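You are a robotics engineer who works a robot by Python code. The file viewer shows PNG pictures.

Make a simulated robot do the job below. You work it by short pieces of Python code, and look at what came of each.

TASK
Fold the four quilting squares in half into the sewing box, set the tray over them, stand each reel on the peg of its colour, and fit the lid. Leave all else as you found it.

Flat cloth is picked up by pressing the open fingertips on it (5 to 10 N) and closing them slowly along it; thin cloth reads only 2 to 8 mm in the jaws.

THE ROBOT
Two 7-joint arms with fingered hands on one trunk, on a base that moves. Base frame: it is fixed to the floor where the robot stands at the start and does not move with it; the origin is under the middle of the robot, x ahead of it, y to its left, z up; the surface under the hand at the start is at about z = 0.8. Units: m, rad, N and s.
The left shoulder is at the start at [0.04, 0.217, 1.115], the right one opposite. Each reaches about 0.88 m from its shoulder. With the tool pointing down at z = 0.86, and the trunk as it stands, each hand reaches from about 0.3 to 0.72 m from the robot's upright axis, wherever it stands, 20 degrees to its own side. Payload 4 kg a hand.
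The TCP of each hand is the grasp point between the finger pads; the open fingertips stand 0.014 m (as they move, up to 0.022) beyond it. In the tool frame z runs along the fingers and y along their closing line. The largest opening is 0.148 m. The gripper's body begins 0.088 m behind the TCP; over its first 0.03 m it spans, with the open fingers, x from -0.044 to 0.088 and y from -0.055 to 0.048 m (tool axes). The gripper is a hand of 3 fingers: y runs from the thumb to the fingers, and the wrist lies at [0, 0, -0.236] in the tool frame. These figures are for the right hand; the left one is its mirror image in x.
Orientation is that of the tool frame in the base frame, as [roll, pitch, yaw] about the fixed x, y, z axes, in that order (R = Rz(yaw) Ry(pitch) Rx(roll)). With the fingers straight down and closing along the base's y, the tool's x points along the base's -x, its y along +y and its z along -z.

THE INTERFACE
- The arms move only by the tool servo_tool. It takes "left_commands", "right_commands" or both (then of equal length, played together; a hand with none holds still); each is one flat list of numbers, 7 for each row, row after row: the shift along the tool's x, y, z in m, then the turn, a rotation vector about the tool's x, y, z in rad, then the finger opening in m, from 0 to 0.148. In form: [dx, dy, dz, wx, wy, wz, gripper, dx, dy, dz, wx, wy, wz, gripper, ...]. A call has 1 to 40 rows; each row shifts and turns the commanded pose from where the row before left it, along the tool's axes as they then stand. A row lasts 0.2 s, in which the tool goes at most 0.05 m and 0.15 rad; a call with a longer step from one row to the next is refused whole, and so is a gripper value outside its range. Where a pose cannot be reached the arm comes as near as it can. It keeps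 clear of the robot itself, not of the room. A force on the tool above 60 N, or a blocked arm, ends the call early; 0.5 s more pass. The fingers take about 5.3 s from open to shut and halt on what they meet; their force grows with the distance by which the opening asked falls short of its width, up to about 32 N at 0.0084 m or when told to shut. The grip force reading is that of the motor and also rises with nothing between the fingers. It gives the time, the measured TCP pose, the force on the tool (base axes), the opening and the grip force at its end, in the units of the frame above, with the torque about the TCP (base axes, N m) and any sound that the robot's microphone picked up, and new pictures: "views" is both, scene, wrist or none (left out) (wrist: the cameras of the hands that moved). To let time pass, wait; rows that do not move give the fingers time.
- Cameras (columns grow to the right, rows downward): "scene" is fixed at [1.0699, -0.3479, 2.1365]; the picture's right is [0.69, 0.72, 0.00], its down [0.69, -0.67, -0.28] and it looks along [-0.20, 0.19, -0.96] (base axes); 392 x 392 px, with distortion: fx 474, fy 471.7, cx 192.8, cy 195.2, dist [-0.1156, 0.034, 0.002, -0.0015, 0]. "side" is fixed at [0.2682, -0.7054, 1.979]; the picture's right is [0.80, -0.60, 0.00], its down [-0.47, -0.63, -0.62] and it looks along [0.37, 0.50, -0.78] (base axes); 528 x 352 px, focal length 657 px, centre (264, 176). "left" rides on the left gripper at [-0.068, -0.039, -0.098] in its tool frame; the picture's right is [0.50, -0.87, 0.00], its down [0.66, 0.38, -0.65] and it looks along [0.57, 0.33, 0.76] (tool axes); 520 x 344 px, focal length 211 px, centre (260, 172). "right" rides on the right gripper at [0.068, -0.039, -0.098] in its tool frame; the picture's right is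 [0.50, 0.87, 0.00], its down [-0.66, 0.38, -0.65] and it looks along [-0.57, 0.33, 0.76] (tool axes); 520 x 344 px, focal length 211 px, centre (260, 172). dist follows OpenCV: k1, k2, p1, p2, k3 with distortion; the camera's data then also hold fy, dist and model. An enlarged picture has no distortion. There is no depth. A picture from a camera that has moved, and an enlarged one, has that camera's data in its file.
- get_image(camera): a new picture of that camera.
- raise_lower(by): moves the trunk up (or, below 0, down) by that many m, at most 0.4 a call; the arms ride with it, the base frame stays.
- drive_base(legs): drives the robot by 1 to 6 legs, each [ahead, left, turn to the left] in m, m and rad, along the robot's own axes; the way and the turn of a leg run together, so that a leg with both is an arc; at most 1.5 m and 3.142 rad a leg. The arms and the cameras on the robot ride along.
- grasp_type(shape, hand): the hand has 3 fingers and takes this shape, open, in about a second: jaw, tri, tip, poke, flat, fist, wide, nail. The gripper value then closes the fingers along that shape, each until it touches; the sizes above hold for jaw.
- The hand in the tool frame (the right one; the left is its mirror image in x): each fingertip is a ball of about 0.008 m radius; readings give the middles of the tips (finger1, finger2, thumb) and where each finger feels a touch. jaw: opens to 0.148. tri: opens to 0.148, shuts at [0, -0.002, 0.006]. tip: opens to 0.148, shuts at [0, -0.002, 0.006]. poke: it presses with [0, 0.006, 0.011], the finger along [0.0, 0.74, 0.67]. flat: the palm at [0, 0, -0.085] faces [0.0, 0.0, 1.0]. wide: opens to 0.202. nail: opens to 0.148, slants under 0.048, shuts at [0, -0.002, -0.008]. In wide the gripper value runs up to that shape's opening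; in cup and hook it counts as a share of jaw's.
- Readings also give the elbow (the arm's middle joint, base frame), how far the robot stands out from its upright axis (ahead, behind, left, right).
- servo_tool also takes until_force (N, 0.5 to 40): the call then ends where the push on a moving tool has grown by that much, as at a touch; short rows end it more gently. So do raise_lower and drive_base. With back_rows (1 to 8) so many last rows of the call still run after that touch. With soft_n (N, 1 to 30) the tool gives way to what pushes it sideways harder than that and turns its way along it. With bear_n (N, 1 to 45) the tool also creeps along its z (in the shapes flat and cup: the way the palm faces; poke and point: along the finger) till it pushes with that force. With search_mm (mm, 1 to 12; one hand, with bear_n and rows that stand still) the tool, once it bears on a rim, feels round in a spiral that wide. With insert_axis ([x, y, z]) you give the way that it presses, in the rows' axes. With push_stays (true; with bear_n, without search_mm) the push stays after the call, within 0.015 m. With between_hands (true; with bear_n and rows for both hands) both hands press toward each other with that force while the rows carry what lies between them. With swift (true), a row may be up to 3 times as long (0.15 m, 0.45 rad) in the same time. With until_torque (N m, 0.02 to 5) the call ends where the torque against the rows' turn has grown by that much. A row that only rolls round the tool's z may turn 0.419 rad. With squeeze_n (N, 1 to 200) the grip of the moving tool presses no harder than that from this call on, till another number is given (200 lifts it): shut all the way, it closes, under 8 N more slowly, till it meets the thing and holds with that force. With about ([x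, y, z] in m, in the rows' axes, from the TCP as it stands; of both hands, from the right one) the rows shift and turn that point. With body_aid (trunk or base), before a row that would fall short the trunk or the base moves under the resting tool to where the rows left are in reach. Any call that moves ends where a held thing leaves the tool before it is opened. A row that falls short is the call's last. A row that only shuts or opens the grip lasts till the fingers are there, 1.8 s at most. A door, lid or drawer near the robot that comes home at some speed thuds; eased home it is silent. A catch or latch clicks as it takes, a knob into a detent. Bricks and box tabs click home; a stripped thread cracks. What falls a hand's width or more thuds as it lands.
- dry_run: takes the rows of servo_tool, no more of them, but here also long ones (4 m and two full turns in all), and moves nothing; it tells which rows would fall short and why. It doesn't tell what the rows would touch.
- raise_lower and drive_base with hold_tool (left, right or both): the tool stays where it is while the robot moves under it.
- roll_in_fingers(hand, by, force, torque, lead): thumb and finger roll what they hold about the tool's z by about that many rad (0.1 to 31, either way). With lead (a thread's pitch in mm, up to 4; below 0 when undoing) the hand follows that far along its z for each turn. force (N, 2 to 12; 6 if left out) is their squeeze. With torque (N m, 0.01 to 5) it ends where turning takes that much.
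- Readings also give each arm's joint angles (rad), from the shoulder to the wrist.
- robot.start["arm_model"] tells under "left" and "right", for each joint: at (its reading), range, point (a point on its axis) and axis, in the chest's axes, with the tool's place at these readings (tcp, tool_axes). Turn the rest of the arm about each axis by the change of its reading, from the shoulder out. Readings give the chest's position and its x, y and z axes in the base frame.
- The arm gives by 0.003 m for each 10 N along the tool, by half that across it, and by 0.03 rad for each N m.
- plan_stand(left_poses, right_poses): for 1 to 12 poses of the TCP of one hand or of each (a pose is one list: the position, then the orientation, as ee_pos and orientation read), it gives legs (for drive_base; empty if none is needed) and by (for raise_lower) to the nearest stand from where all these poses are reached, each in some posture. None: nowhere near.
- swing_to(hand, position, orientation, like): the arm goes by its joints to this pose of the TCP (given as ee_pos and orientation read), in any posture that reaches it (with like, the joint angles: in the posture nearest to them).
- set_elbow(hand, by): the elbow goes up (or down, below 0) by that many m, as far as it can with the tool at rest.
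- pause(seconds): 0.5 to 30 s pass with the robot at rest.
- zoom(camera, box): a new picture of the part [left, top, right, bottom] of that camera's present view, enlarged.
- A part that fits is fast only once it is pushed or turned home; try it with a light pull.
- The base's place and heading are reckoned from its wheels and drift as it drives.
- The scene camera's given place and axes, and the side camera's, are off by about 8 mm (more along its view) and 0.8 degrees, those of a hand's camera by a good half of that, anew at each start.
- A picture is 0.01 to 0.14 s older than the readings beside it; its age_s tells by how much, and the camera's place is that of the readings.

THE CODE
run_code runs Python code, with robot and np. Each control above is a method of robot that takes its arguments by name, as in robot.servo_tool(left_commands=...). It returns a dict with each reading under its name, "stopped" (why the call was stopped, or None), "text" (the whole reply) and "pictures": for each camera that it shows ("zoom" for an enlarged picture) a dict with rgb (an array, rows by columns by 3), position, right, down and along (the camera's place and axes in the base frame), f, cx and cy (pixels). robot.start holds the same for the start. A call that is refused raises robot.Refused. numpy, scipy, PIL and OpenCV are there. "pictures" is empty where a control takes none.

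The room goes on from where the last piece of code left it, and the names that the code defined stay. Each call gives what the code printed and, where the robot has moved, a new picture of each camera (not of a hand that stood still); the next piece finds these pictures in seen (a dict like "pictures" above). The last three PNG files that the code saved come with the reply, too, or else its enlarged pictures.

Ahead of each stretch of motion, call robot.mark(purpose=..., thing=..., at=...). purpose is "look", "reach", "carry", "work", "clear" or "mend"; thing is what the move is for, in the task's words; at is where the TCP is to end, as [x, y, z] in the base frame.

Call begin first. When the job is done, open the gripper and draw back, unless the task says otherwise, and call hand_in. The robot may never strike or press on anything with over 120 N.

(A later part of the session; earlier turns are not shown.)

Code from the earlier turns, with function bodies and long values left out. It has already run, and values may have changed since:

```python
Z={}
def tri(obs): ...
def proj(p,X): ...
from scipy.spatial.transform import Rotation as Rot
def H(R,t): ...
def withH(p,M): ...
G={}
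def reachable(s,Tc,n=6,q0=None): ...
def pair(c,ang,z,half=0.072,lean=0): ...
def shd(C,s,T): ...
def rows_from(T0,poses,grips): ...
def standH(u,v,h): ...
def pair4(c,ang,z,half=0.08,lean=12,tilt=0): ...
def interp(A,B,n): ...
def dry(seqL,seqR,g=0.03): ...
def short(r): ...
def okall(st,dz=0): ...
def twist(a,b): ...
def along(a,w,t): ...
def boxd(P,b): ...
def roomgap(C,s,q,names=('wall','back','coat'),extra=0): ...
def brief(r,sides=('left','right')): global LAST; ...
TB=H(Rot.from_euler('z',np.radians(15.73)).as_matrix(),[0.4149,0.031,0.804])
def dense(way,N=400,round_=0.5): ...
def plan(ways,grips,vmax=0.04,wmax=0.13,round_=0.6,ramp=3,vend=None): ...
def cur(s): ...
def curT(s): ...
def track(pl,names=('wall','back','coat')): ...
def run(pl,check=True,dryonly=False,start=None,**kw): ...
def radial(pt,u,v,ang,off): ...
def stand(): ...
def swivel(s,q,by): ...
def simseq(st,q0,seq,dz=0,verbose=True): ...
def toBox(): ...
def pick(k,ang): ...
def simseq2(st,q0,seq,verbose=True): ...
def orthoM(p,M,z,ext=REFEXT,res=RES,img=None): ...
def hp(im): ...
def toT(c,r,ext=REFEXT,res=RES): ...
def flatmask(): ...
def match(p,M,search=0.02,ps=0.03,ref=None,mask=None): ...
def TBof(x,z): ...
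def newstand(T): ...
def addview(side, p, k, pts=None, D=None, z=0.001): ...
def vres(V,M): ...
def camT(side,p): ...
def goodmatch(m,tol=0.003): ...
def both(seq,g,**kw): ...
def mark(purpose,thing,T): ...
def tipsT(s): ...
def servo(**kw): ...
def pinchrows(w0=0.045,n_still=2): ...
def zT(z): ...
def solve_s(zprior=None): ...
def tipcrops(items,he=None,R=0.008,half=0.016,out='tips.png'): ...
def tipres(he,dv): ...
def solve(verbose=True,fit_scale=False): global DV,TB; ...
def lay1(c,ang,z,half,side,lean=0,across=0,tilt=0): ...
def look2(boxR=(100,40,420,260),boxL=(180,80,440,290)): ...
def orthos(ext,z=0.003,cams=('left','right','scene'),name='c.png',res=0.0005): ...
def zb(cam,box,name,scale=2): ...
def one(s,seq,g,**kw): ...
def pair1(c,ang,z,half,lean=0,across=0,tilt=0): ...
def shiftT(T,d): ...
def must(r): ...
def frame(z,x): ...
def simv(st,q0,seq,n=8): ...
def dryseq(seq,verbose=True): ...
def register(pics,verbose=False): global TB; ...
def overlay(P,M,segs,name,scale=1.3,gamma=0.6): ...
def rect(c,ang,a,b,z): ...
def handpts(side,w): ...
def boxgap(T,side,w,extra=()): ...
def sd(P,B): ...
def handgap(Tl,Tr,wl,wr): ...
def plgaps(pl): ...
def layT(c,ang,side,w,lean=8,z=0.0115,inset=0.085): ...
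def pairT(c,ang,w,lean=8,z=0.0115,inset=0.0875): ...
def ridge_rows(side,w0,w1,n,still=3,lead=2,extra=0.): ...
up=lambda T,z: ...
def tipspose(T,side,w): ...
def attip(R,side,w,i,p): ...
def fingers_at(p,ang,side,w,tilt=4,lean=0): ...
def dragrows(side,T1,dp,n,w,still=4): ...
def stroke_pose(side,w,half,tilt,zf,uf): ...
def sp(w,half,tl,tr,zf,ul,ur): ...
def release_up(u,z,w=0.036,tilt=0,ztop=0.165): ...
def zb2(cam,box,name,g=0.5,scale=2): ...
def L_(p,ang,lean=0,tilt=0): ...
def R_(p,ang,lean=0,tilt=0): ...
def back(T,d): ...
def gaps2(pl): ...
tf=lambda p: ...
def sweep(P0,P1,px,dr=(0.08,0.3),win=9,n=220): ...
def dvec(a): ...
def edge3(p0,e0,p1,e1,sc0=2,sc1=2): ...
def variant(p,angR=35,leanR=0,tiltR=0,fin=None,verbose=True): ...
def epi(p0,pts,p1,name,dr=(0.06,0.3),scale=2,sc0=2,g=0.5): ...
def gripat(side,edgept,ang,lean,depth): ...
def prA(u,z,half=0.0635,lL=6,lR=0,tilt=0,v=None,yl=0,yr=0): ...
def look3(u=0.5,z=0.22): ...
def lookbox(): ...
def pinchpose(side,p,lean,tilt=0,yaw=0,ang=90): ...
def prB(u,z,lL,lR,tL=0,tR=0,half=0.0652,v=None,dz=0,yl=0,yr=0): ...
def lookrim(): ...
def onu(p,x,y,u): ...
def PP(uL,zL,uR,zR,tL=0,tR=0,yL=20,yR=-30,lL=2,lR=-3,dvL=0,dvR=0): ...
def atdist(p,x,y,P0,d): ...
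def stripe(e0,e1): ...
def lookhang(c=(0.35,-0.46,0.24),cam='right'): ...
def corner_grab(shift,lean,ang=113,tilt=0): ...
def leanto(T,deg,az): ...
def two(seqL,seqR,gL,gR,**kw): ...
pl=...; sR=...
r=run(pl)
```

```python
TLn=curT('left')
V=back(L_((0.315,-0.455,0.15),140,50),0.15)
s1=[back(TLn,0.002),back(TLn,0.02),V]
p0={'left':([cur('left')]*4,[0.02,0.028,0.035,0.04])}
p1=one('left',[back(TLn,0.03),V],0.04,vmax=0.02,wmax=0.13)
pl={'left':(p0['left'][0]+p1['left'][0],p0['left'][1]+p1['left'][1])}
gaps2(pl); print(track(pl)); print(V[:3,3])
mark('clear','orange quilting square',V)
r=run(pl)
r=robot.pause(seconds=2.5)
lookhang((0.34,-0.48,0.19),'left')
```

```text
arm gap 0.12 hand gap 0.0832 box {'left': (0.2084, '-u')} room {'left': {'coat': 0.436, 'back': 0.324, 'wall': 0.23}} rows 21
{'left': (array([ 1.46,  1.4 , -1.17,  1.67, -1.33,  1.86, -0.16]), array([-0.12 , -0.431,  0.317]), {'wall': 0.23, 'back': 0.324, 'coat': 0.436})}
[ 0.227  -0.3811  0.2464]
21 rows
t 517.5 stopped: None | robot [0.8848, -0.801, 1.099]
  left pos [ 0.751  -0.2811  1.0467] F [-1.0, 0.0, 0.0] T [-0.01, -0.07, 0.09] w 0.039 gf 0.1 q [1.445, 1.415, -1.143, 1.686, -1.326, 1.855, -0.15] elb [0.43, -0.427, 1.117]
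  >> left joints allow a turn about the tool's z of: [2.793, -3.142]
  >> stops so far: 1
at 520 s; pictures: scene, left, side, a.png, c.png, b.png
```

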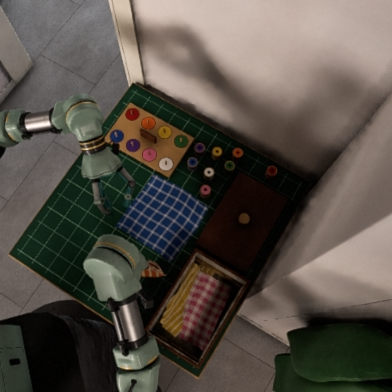

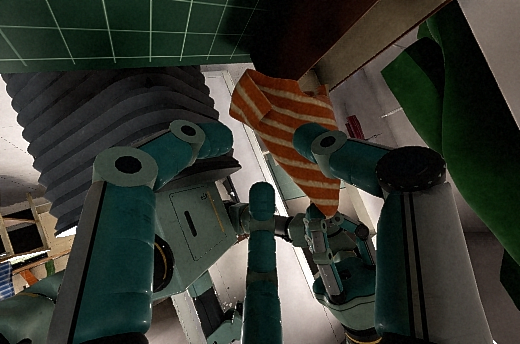

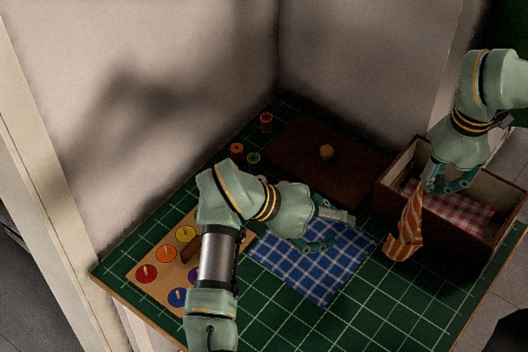

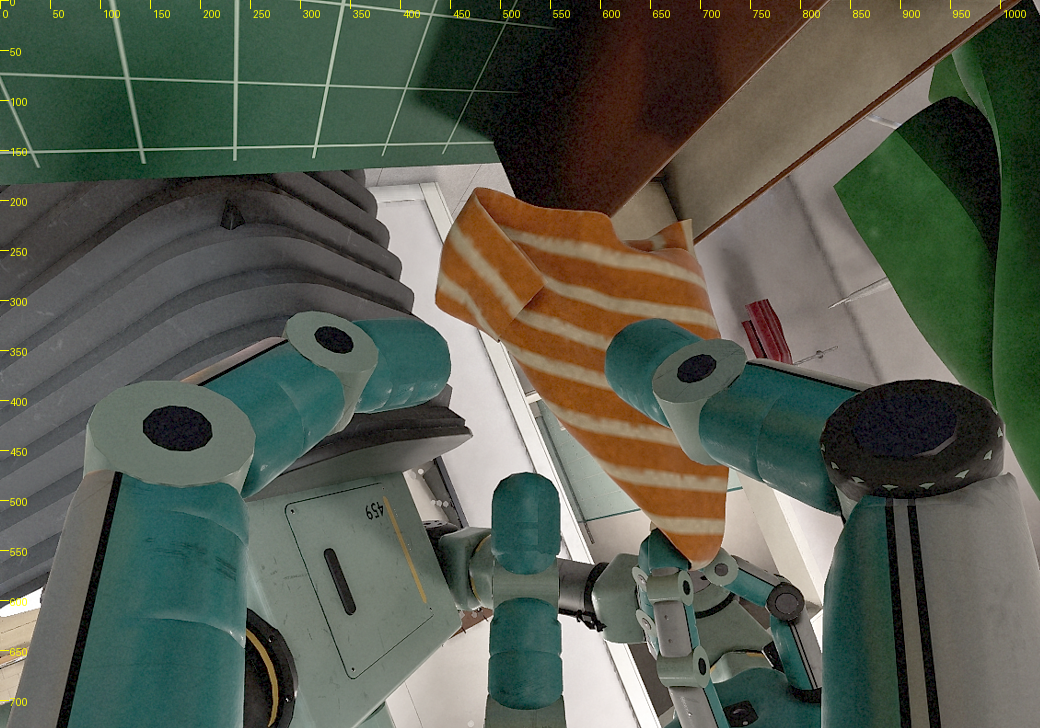

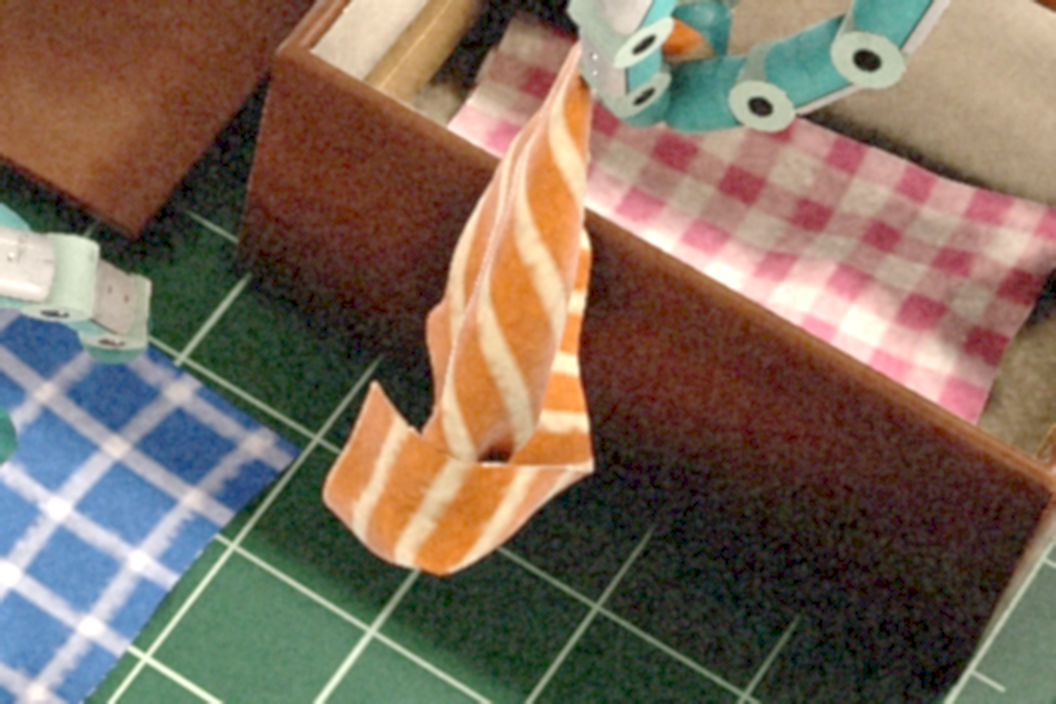

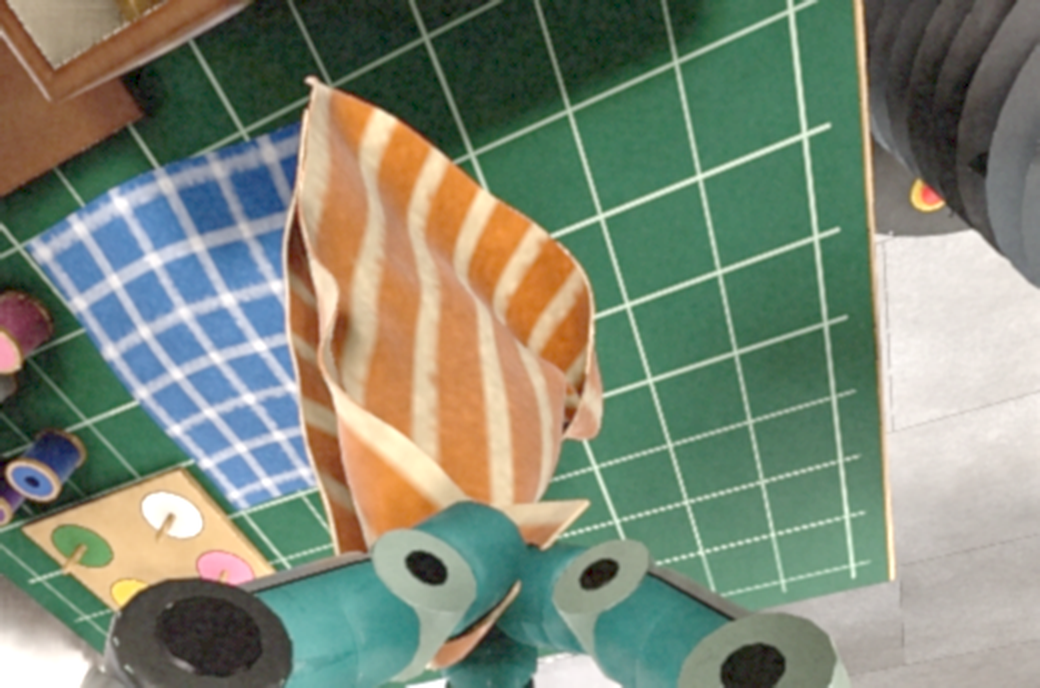

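```python
zb2('left',[265,55,385,135],'d',scale=2)
zb2('right',[160,10,280,130],'e',scale=2)
C=withH(robot.start['pictures']['scene'],G['scene'][0]); c2=proj(C,(0.37,-0.47,0.16)); print(c2)
zb2('scene',[c2[0]-35,c2[1]-35,c2[0]+35,c2[1]+35],'f',scale=2)
```

```text
[147.0212 270.8004]
at 520 s; pictures: d.png, e.png, f.png
```

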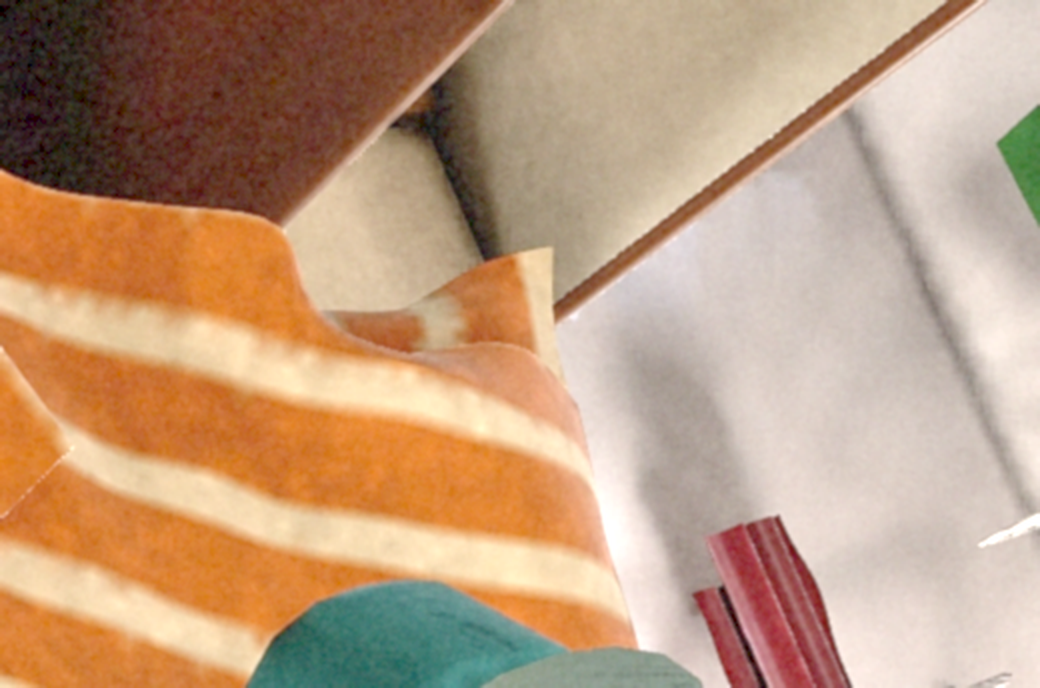

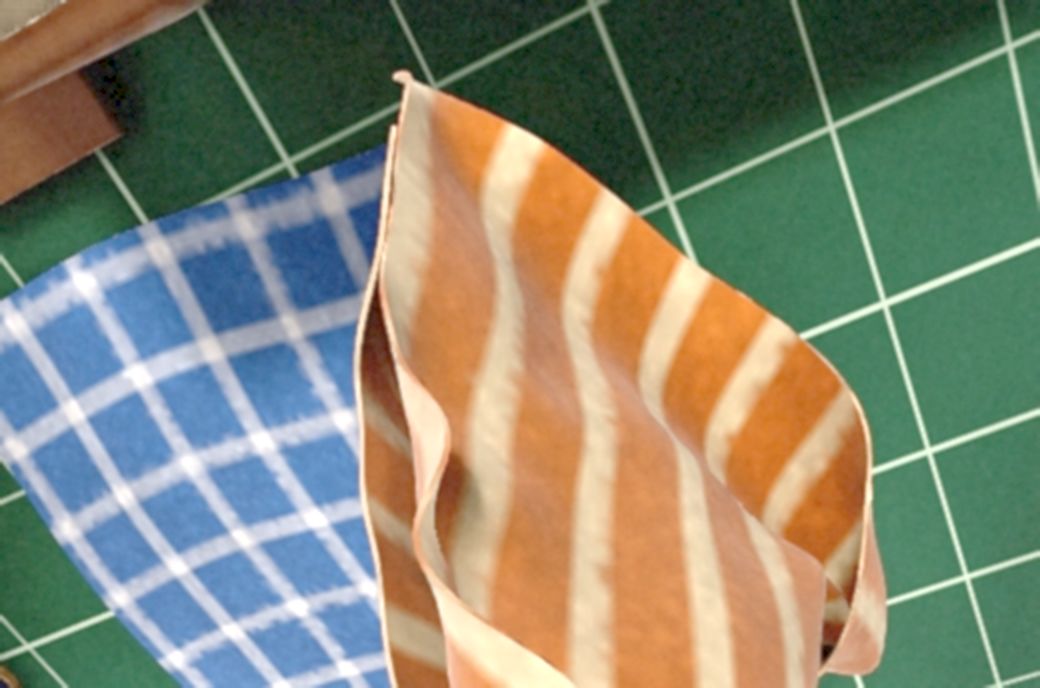

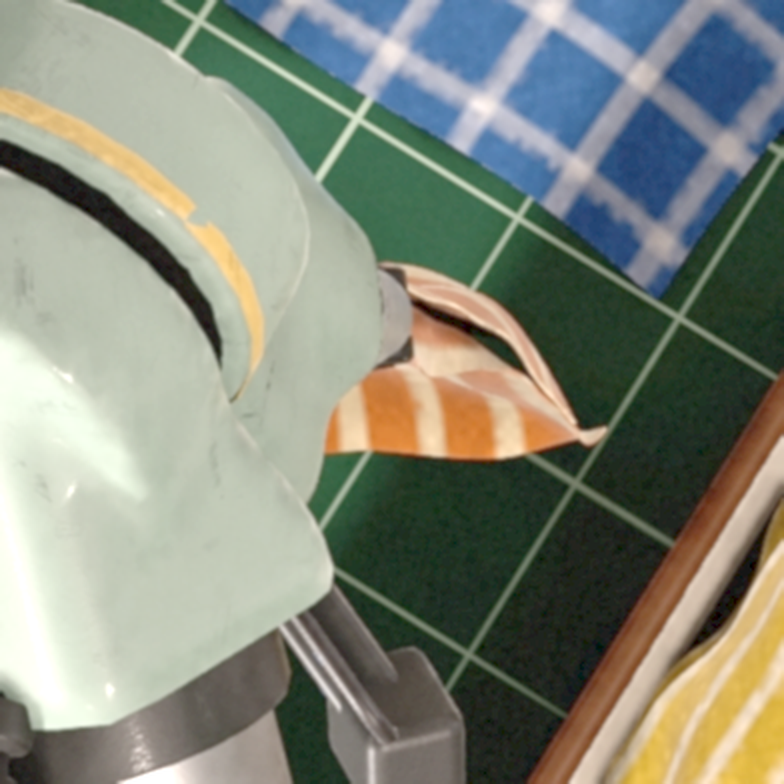

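```python
Pd=withH(Z['d'],camT('left',Z['d'])); Pe=withH(Z['e'],camT('right',Z['e'])); Pf=withH(Z['f'],G['scene'][0])
print('K4',tri([(Pd,552/2,248/2),(Pe,400/2,72/2),(Pf,605/2,430/2)]))
print('K2',tri([(Pd,530/2,350/2),(Pe,392/2,128/2),(Pf,578/2,425/2)]))
Pa=withH(Z['a'],camT('left',Z['a'])); Pc=withH(Z['c'],G['side'][0])
print('K1',tri([(Pa,542,287),(Pc,374/2,381/2)]))
for ang in (235,245):
  for lean in (5,0):
    sR=[R_((0.35,-0.495,0.32),(128+ang)/2,lean),R_((0.35,-0.495,0.32),ang,lean)]
    pl=one('right',sR,0.0,wmax=0.1,ramp=4); gaps2(pl); run(pl,dryonly=True); print(track(pl))
```

```text
K4 (array([ 0.4165, -0.4526,  0.1642]), [0.0006, 0.0008, 0.0003])
K2 (array([ 0.4108, -0.4553,  0.1786]), [0.0039, 0.004, 0.0017])
K1 (array([ 0.306 , -0.4522,  0.1862]), [0.0027, 0.0027])
arm gap 0.141 hand gap 0.1163 box {'right': (0.2032, '-u')} room {'right': {'coat': 0.182, 'back': 0.208, 'wall': 0.429}} rows 22
DRY 22 rows: every row is in reach
{'right': (array([ 1.96, -0.35, -1.25,  0.95,  2.84, -2.51, -2.44]), array([ 0.493, -0.707,  0.451]), {'wall': 0.429, 'back': 0.208, 'coat': 0.182})}
arm gap 0.143 hand gap 0.1164 box {'right': (0.2035, '-u')} room {'right': {'coat': 0.183, 'back': 0.214, 'wall': 0.435}} rows 22
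DRY 22 rows: every row is in reach
{'right': (array([ 1.88, -0.37, -1.08,  1.02,  2.84, -2.76, -2.16]), array([ 0.493, -0.699,  0.43 ]), {'wall': 0.435, 'back': 0.214, 'coat': 0.183})}
arm gap 0.141 hand gap 0.1163 box {'right': (0.2032, '-u')} room {'right': {'coat': 0.182, 'back': 0.208, 'wall': 0.429}} rows 24
DRY 24 rows: right hand would fall short: row 20 (row 20: joint 5 at its end (1 is at the shoulder); short by 0.002 m and 0.105 rad; another posture of the arm reaches the last pose; with body_aid the robot looks for a place from which the rows are in reach)
{'right': (array([ 1.97, -0.35, -1.26,  0.94,  2.84, -2.51, -2.62]), array([ 0.491, -0.707,  0.452]), {'wall': 0.429, 'back': 0.208, 'coat': 0.182})}
arm gap 0.143 hand gap 0.1164 box {'right': (0.2036, '-u')} room {'right': {'coat': 0.183, 'back': 0.214, 'wall': 0.435}} rows 24
DRY 24 rows: every row is in reach
{'right': (array([ 1.88, -0.37, -1.08,  1.02,  2.84, -2.76, -2.34]), array([ 0.493, -0.699,  0.43 ]), {'wall': 0.435, 'back': 0.214, 'coat': 0.183})}
at 520 s; pictures: scene, side
```

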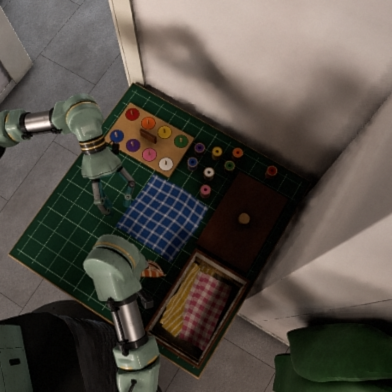

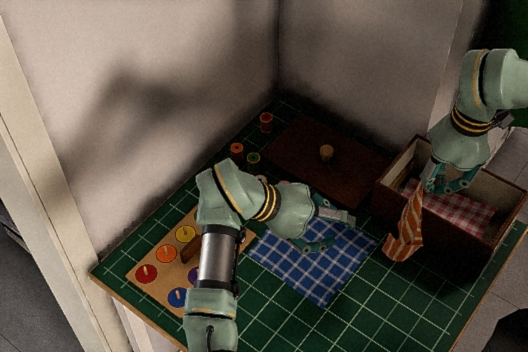

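```python
sR=[R_((0.352,-0.497,0.32),182,1),R_((0.355,-0.50,0.32),238,0)]
pl=one('right',sR,0.0,wmax=0.11,ramp=4)
mark('carry','orange quilting square',sR[-1])
r=run(pl)
r=robot.pause(seconds=2.0)
lookhang((0.32,-0.47,0.2),'left')
```

```text
21 rows
t 525.2 stopped: None | robot [0.8848, -0.801, 1.099]
  right pos [ 0.9061 -0.3593  1.1197] F [-0.7, 0.3, -0.9] T [-0.04, -0.12, -0.02] w 0.0 gf 15.2 q [1.986, -0.302, -1.265, 1.073, 2.794, -2.438, -2.48] elb [1.113, -0.527, 1.26]
  >> right joints allow a turn about the tool's z of: [5.76, -0.698]
  >> stops so far: 1
at 527 s; pictures: scene, right, side, a.png, c.png, b.png
```

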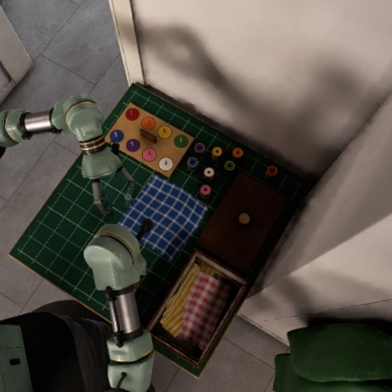

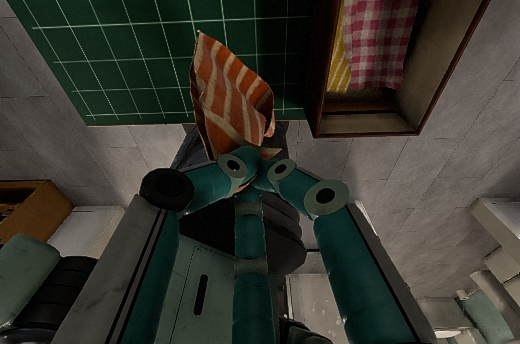

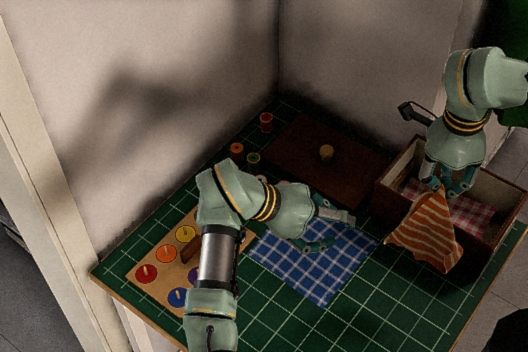

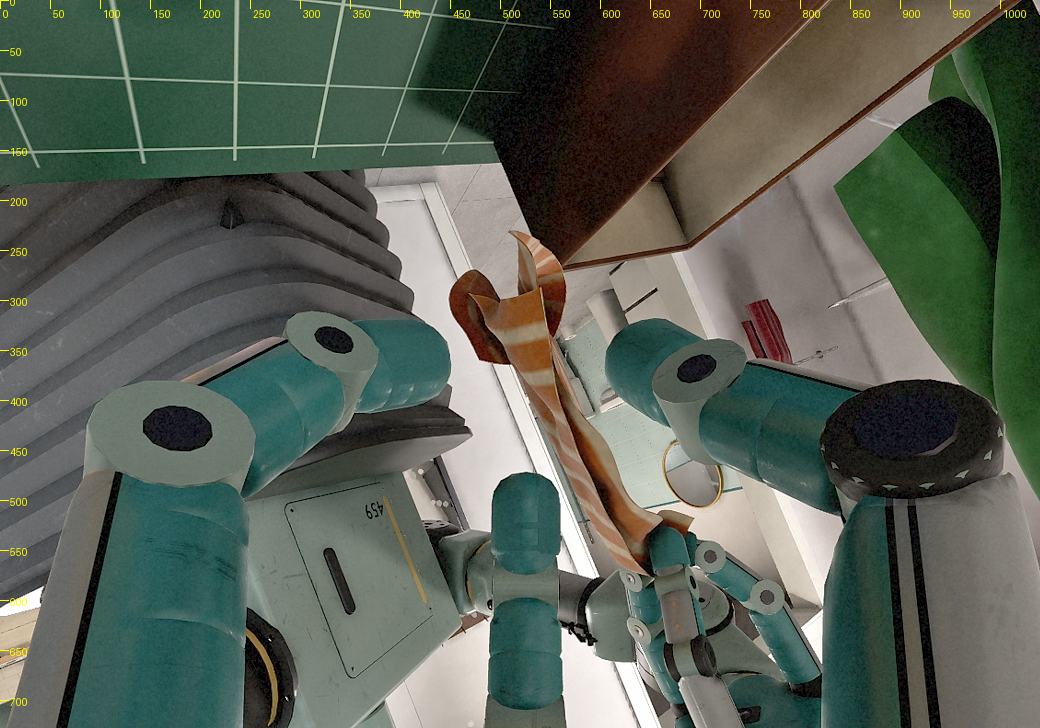

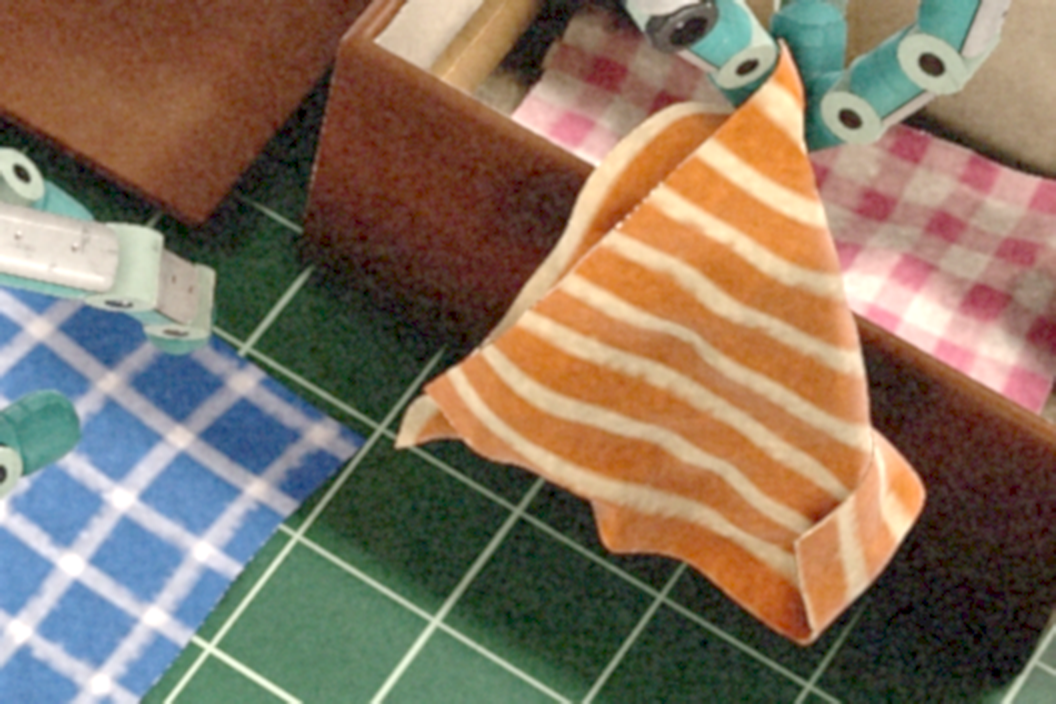

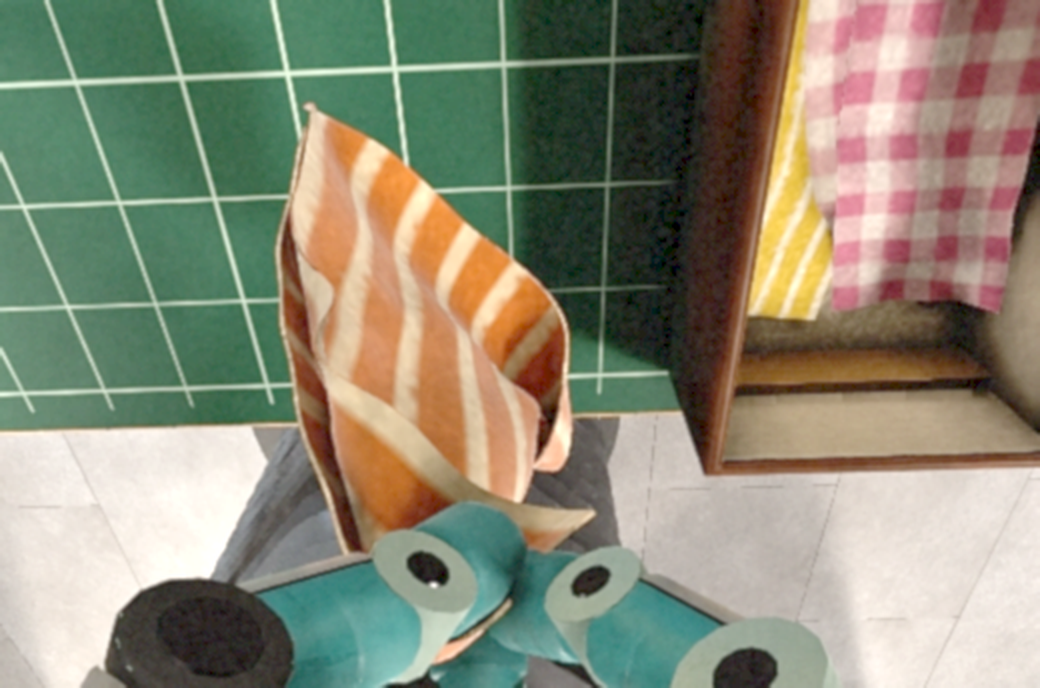

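```python
zb2('left',[205,80,385,230],'d',scale=2,g=0.6)
zb2('right',[150,10,290,170],'e',scale=2)
C=withH(robot.start['pictures']['side'],G['side'][0]); c2=proj(C,(0.32,-0.47,0.235)); zb2('side',[c2[0]-54,c2[1]-36,c2[0]+54,c2[1]+36],'c',scale=2)
```

```text
at 527 s; pictures: d.png, e.png, c.png
```

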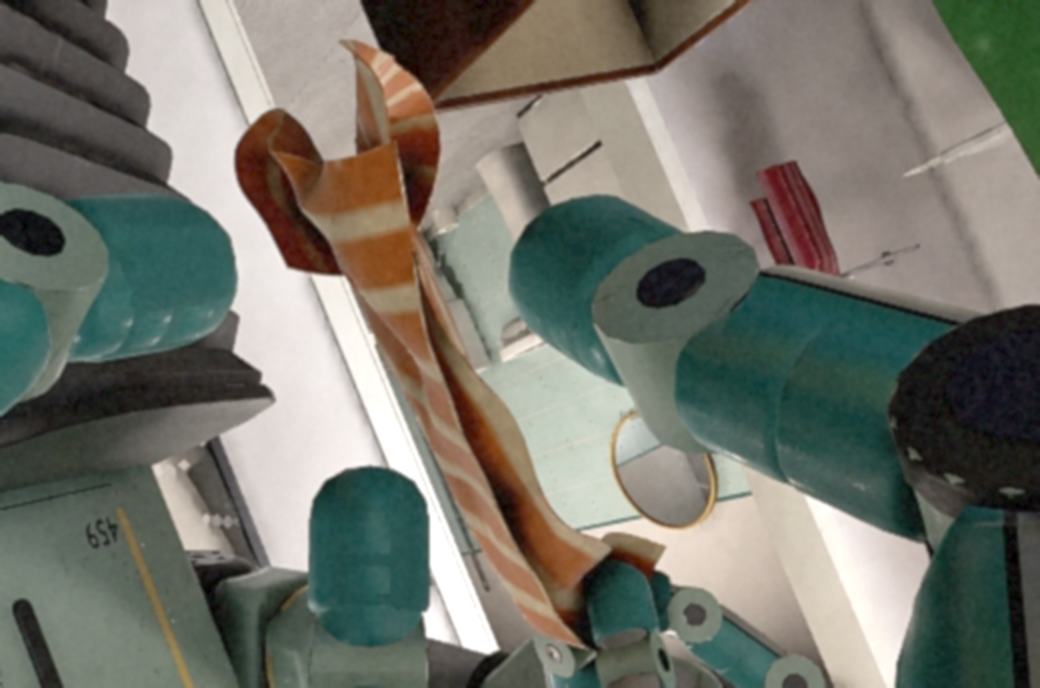

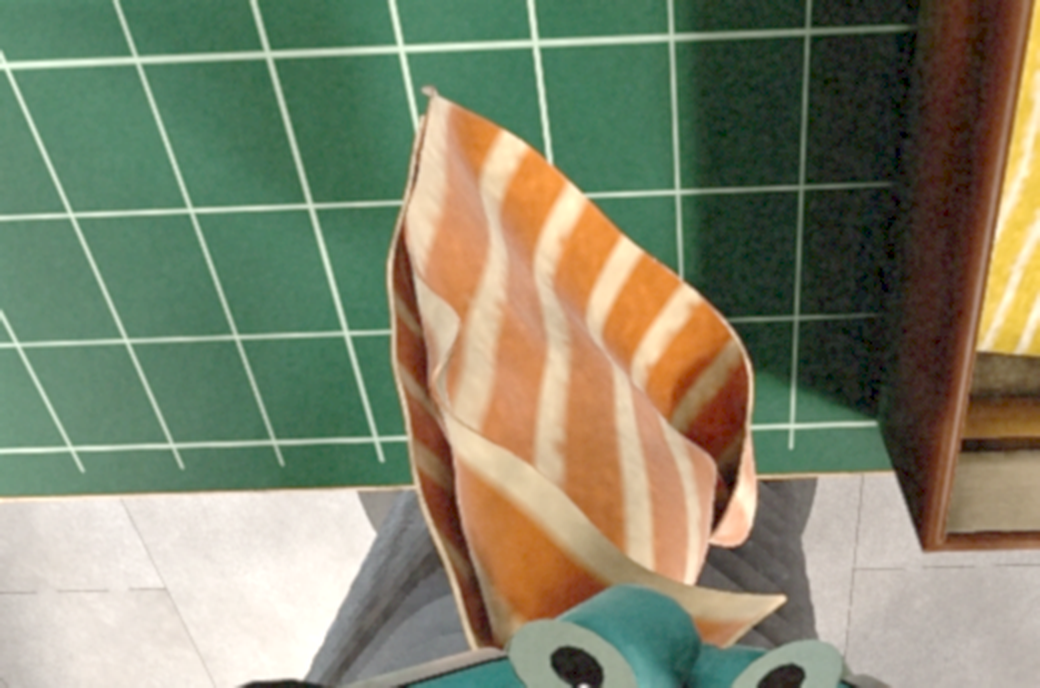

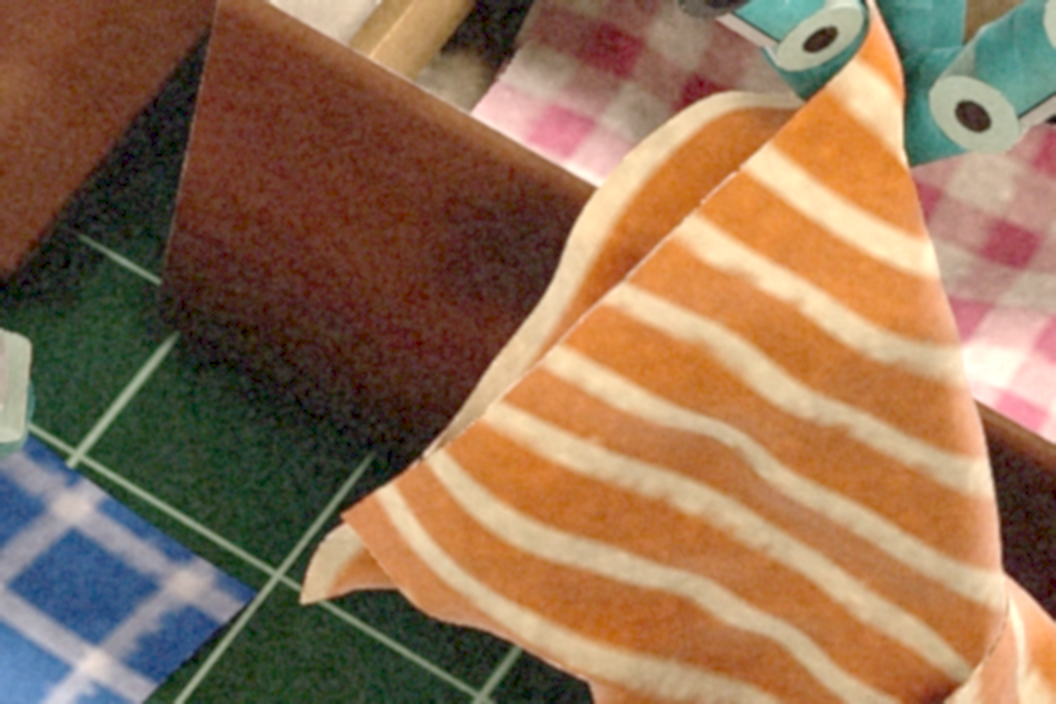

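```python
Pd=withH(Z['d'],camT('left',Z['d'])); Pe=withH(Z['e'],camT('right',Z['e'])); Pc=withH(Z['c'],G['side'][0])
print('K2',tri([(Pd,397/2,140/2),(Pc,342/2,515/2)]),'K4',tri([(Pd,342/2,42/2),(Pc,300/2,602/2)]))
print('edge K2')
E2=edge3(Pc,[(342,515),(385,483),(425,457),(490,408),(550,350),(612,290),(680,222),(750,158),(830,78)],Pd,[(397,140),(405,190),(413,240),(419,300),(432,350),(455,405),(478,460),(510,530),(548,595),(585,648)])
print('edge K4')
E4=edge3(Pc,[(300,602),(320,545),(440,437),(500,355),(555,275),(590,200),(660,125),(720,92)],Pd,[(342,42),(362,50),(385,90),(400,150),(415,240),(440,310),(475,365),(515,420),(535,485),(570,525),(610,545)])
print('bottom edge K2')
E1=edge3(Pc,[(342,515),(370,555),(400,590),(440,620),(500,638),(590,682)],Pd,[(397,140),(360,155),(325,162),(300,155),(272,150)])
```

```text
K2 (array([ 0.302 , -0.4508,  0.1858]), [0.0002, 0.0002]) K4 (array([ 0.2965, -0.4491,  0.1615]), [0.0001, 0.0001])
edge K2
[342. 515.] [398. 146.] [ 0.3014 -0.451   0.1871] 0.0
[385. 483.] [411. 225.] [ 0.3011 -0.4573  0.204 ] 0.0
[425. 457.] [418. 295.] [ 0.3002 -0.4635  0.2191] 0.0
[490. 408.] [442. 373.] [ 0.3036 -0.4713  0.2378] 0.0001
[550. 350.] [470. 442.] [ 0.3081 -0.4773  0.2561] 0.0
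[612. 290.] [498. 504.] [ 0.313  -0.4831  0.2737] 0.0001
[680. 222.] [527. 560.] [ 0.3195 -0.489   0.2911] 0.0001
[750. 158.] [556. 606.] [ 0.3267 -0.4949  0.3068] 0.0
[830.  78.] [585. 648.] [ 0.3361 -0.5012  0.3232] 0.0006
edge K4
[300. 602.] [343.  42.] [ 0.2966 -0.449   0.1616] 0.0
[320. 545.] [383.  87.] [ 0.3018 -0.4482  0.1738] 0.0
[440. 437.] [435. 295.] [ 0.3048 -0.4637  0.2203] 0.0
[500. 355.] [482. 374.] [ 0.312  -0.4678  0.2416] 0.0001
[555. 275.] [522. 444.] [ 0.3184 -0.4712  0.2616] 0.0
[590. 200.] [558. 512.] [ 0.3218 -0.4724  0.2809] 0.0001
[660. 125.] [598. 539.] [ 0.3342 -0.4766  0.2926] 0.0001
[720.  92.] [610. 545.] [ 0.3429 -0.4825  0.2969] 0.0006
bottom edge K2
[342. 515.] [397. 140.] [ 0.302  -0.4508  0.1858] 0.0002
[370. 555.] [369. 151.] [ 0.2991 -0.4588  0.184 ] 0.0001
[400. 590.] [345. 158.] [ 0.2976 -0.4664  0.1815] 0.0001
[440. 620.] [328. 161.] [ 0.2984 -0.4749  0.1783] 0.0
[500. 638.] [325. 162.] [ 0.3042 -0.4847  0.1745] 0.0001
[590. 682.] [309. 158.] [ 0.3112 -0.501   0.1661] 0.0
at 527 s; pictures: none, as the robot has not moved
```

```python
def thumbat(p,ang,lean,w=0.036,side='left',tilt=0):
    R=(L_ if side=='left' else R_)((0,0,0),ang,lean,tilt)[:3,:3]
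    y=-0.008-(0.082-0.008)*w/0.148
    return H(R,np.array(p)-R@np.array([0,y,0.006]))
Gp=np.array([0.3185,-0.4765,0.276])
for ang,lean,aE in [(150,65,120),(155,70,125),(145,70,115)]:
    d=np.r_[dvec(ang+180)[:2],-0.15]; d/=np.linalg.norm(d)
    S=[thumbat(Gp-0.03*d,ang,lean),thumbat(Gp,ang,lean),thumbat((0.331,-0.488,0.271),ang,lean),thumbat((0.320,-0.478,0.235),(ang+aE)/2,lean),thumbat((0.309,-0.467,0.197),aE,lean)]
    pl=one('left',S,0.036,vmax=0.02); gaps2(pl); run(pl,dryonly=True); print(track(pl))
print(np.round((tipsT('left')-curT('left')[:3,3])@curT('left')[:3,:3],4))
```

```text
arm gap 0.025 hand gap 0.028 box {'left': (0.1445, '-u')} room {'left': {'coat': 0.421, 'back': 0.337, 'wall': 0.242}} rows 15
DRY 15 rows: every row is in reach
{'left': (array([ 1.27,  1.26, -1.23,  1.77, -1.06,  1.71, -0.37]), array([-0.076, -0.408,  0.282]), {'wall': 0.242, 'back': 0.337, 'coat': 0.421})}
arm gap 0.025 hand gap 0.0268 box {'left': (0.1445, '-u')} room {'left': {'coat': 0.419, 'back': 0.336, 'wall': 0.243}} rows 15
DRY 15 rows: every row is in reach
{'left': (array([ 1.22,  1.31, -1.25,  1.8 , -0.92,  1.57, -0.37]), array([-0.094, -0.417,  0.281]), {'wall': 0.243, 'back': 0.336, 'coat': 0.419})}
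arm gap 0.027 hand gap 0.0296 box {'left': (0.1429, '-u')} room {'left': {'coat': 0.423, 'back': 0.338, 'wall': 0.241}} rows 15
DRY 15 rows: every row is in reach
{'left': (array([ 1.25,  1.2 , -1.25,  1.67, -1.05,  1.85, -0.53]), array([-0.058, -0.401,  0.273]), {'wall': 0.241, 'back': 0.338, 'coat': 0.423})}
[[-0.0236  0.014   0.0057]
 [ 0.0246  0.0146  0.0056]
 [ 0.0006 -0.0283  0.0067]]
at 527 s; pictures: scene, side
```

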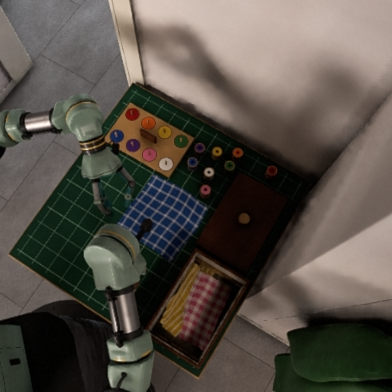

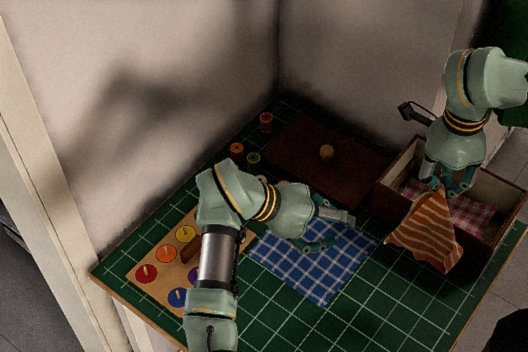

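```python
Gp=np.array([0.3177,-0.478,0.278]); ang,lean=148,68
d=np.r_[dvec(ang+180)[:2],-0.15]; d/=np.linalg.norm(d)
S=[thumbat(Gp-0.05*d,ang,lean-4),thumbat(Gp-0.016*d,ang,lean)]
mark('reach','orange quilting square',thumbat((0.309,-0.467,0.197),120,lean))
pl=one('left',S,0.036,vmax=0.02); r=run(pl)
zb2('left',[190,60,430,240],'d',scale=2,g=0.6)
zb2('right',[110,30,310,200],'e',scale=2)
c2=proj(C,(0.32,-0.47,0.245)); zb2('side',[c2[0]-54,c2[1]-36,c2[0]+54,c2[1]+36],'c',scale=2)
```

```text
9 rows
t 529.4 stopped: None | robot [0.8848, -0.801, 1.099]
  left pos [ 0.837  -0.3678  1.0825] F [-1.7, -0.2, -0.4] T [-0.03, -0.15, 0.14] w 0.0355 gf 0.0 q [1.328, 1.548, -1.108, 2.15, -0.838, 1.107, 0.269] elb [0.401, -0.466, 1.119]
  >> left joints allow a turn about the tool's z of: [3.142, -2.618]
  >> stops so far: 1
at 529 s; pictures: scene, left, side, d.png, e.png, c.png
```

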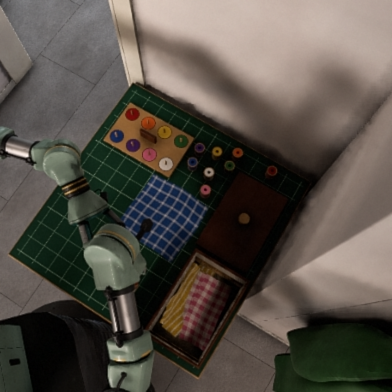

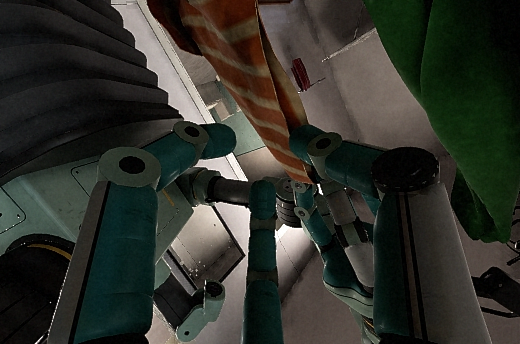

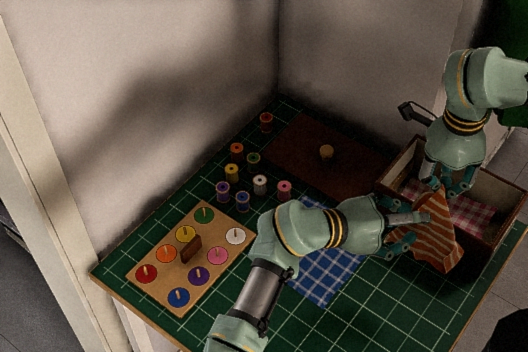

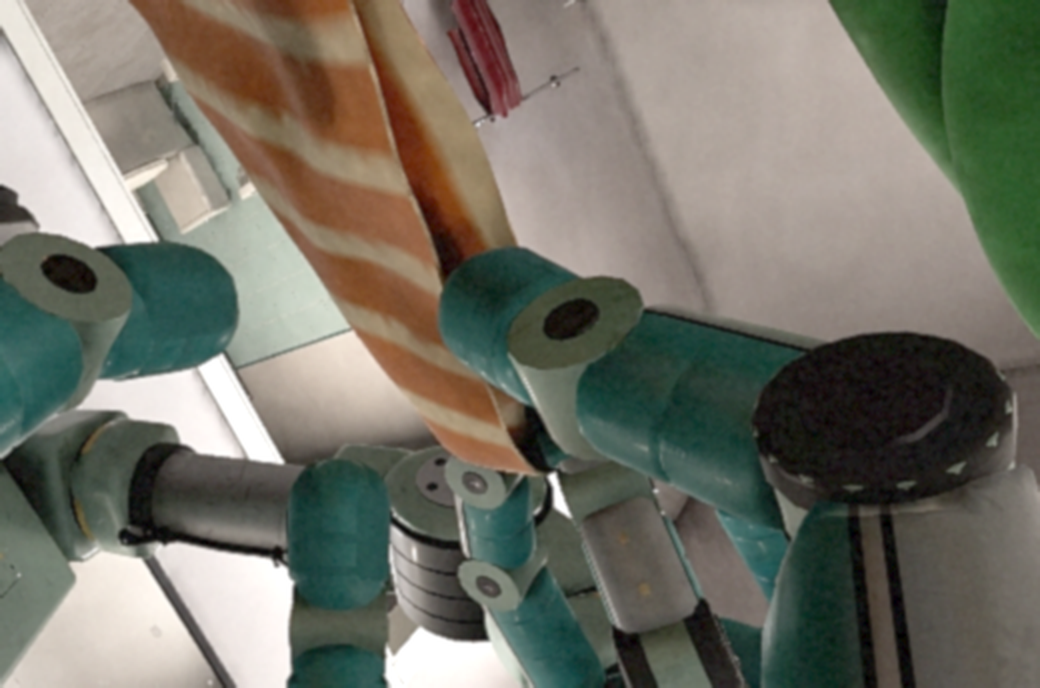

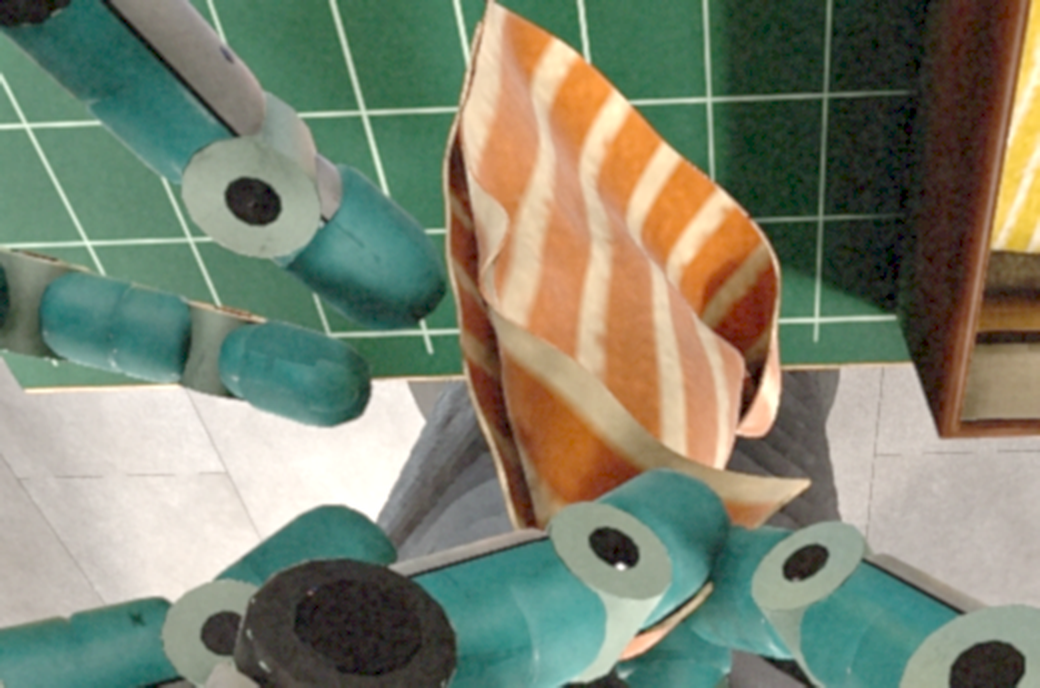

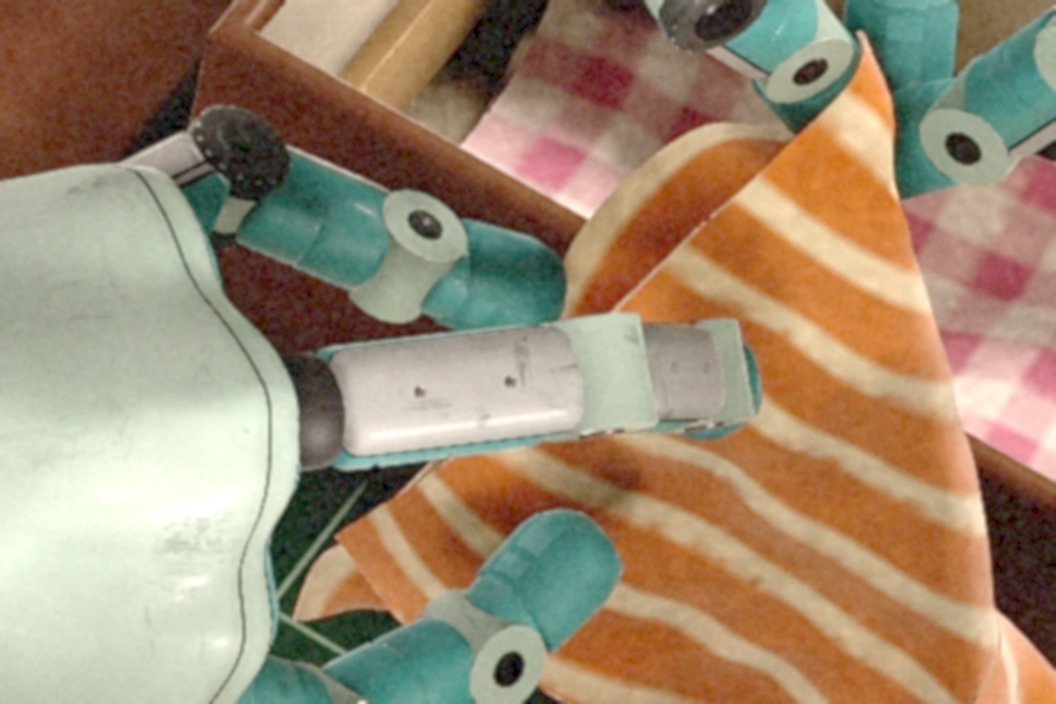

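```python
S=[thumbat(Gp+[0.0003,0.0005,0],ang,lean),thumbat((0.3305,-0.4885,0.272),ang,lean)]
pl=one('left',S,0.036,vmax=0.007,ramp=2); r=run(pl)
def look_in(c=(0.32,-0.47,0.245)):
    zb2('left',[150,20,420,260],'d',scale=2,g=0.6)
    zb2('right',[110,20,310,190],'e',scale=2)
    c2=proj(C,c); zb2('side',[c2[0]-54,c2[1]-36,c2[0]+54,c2[1]+36],'c',scale=2)
look_in()
```

```text
6 rows
t 531.1 stopped: None | robot [0.8848, -0.801, 1.099]
  left pos [ 0.867  -0.3792  1.0742] F [-1.6, 0.5, -0.4] T [-0.07, -0.13, 0.04] w 0.0355 gf 0.1 q [1.318, 1.487, -1.112, 2.218, -0.888, 0.988, 0.396] elb [0.414, -0.448, 1.113]
  >> left joints allow a turn about the tool's z of: [3.316, -2.618]
  >> stops so far: 1
at 532 s; pictures: scene, left, side, d.png, e.png, c.png
```

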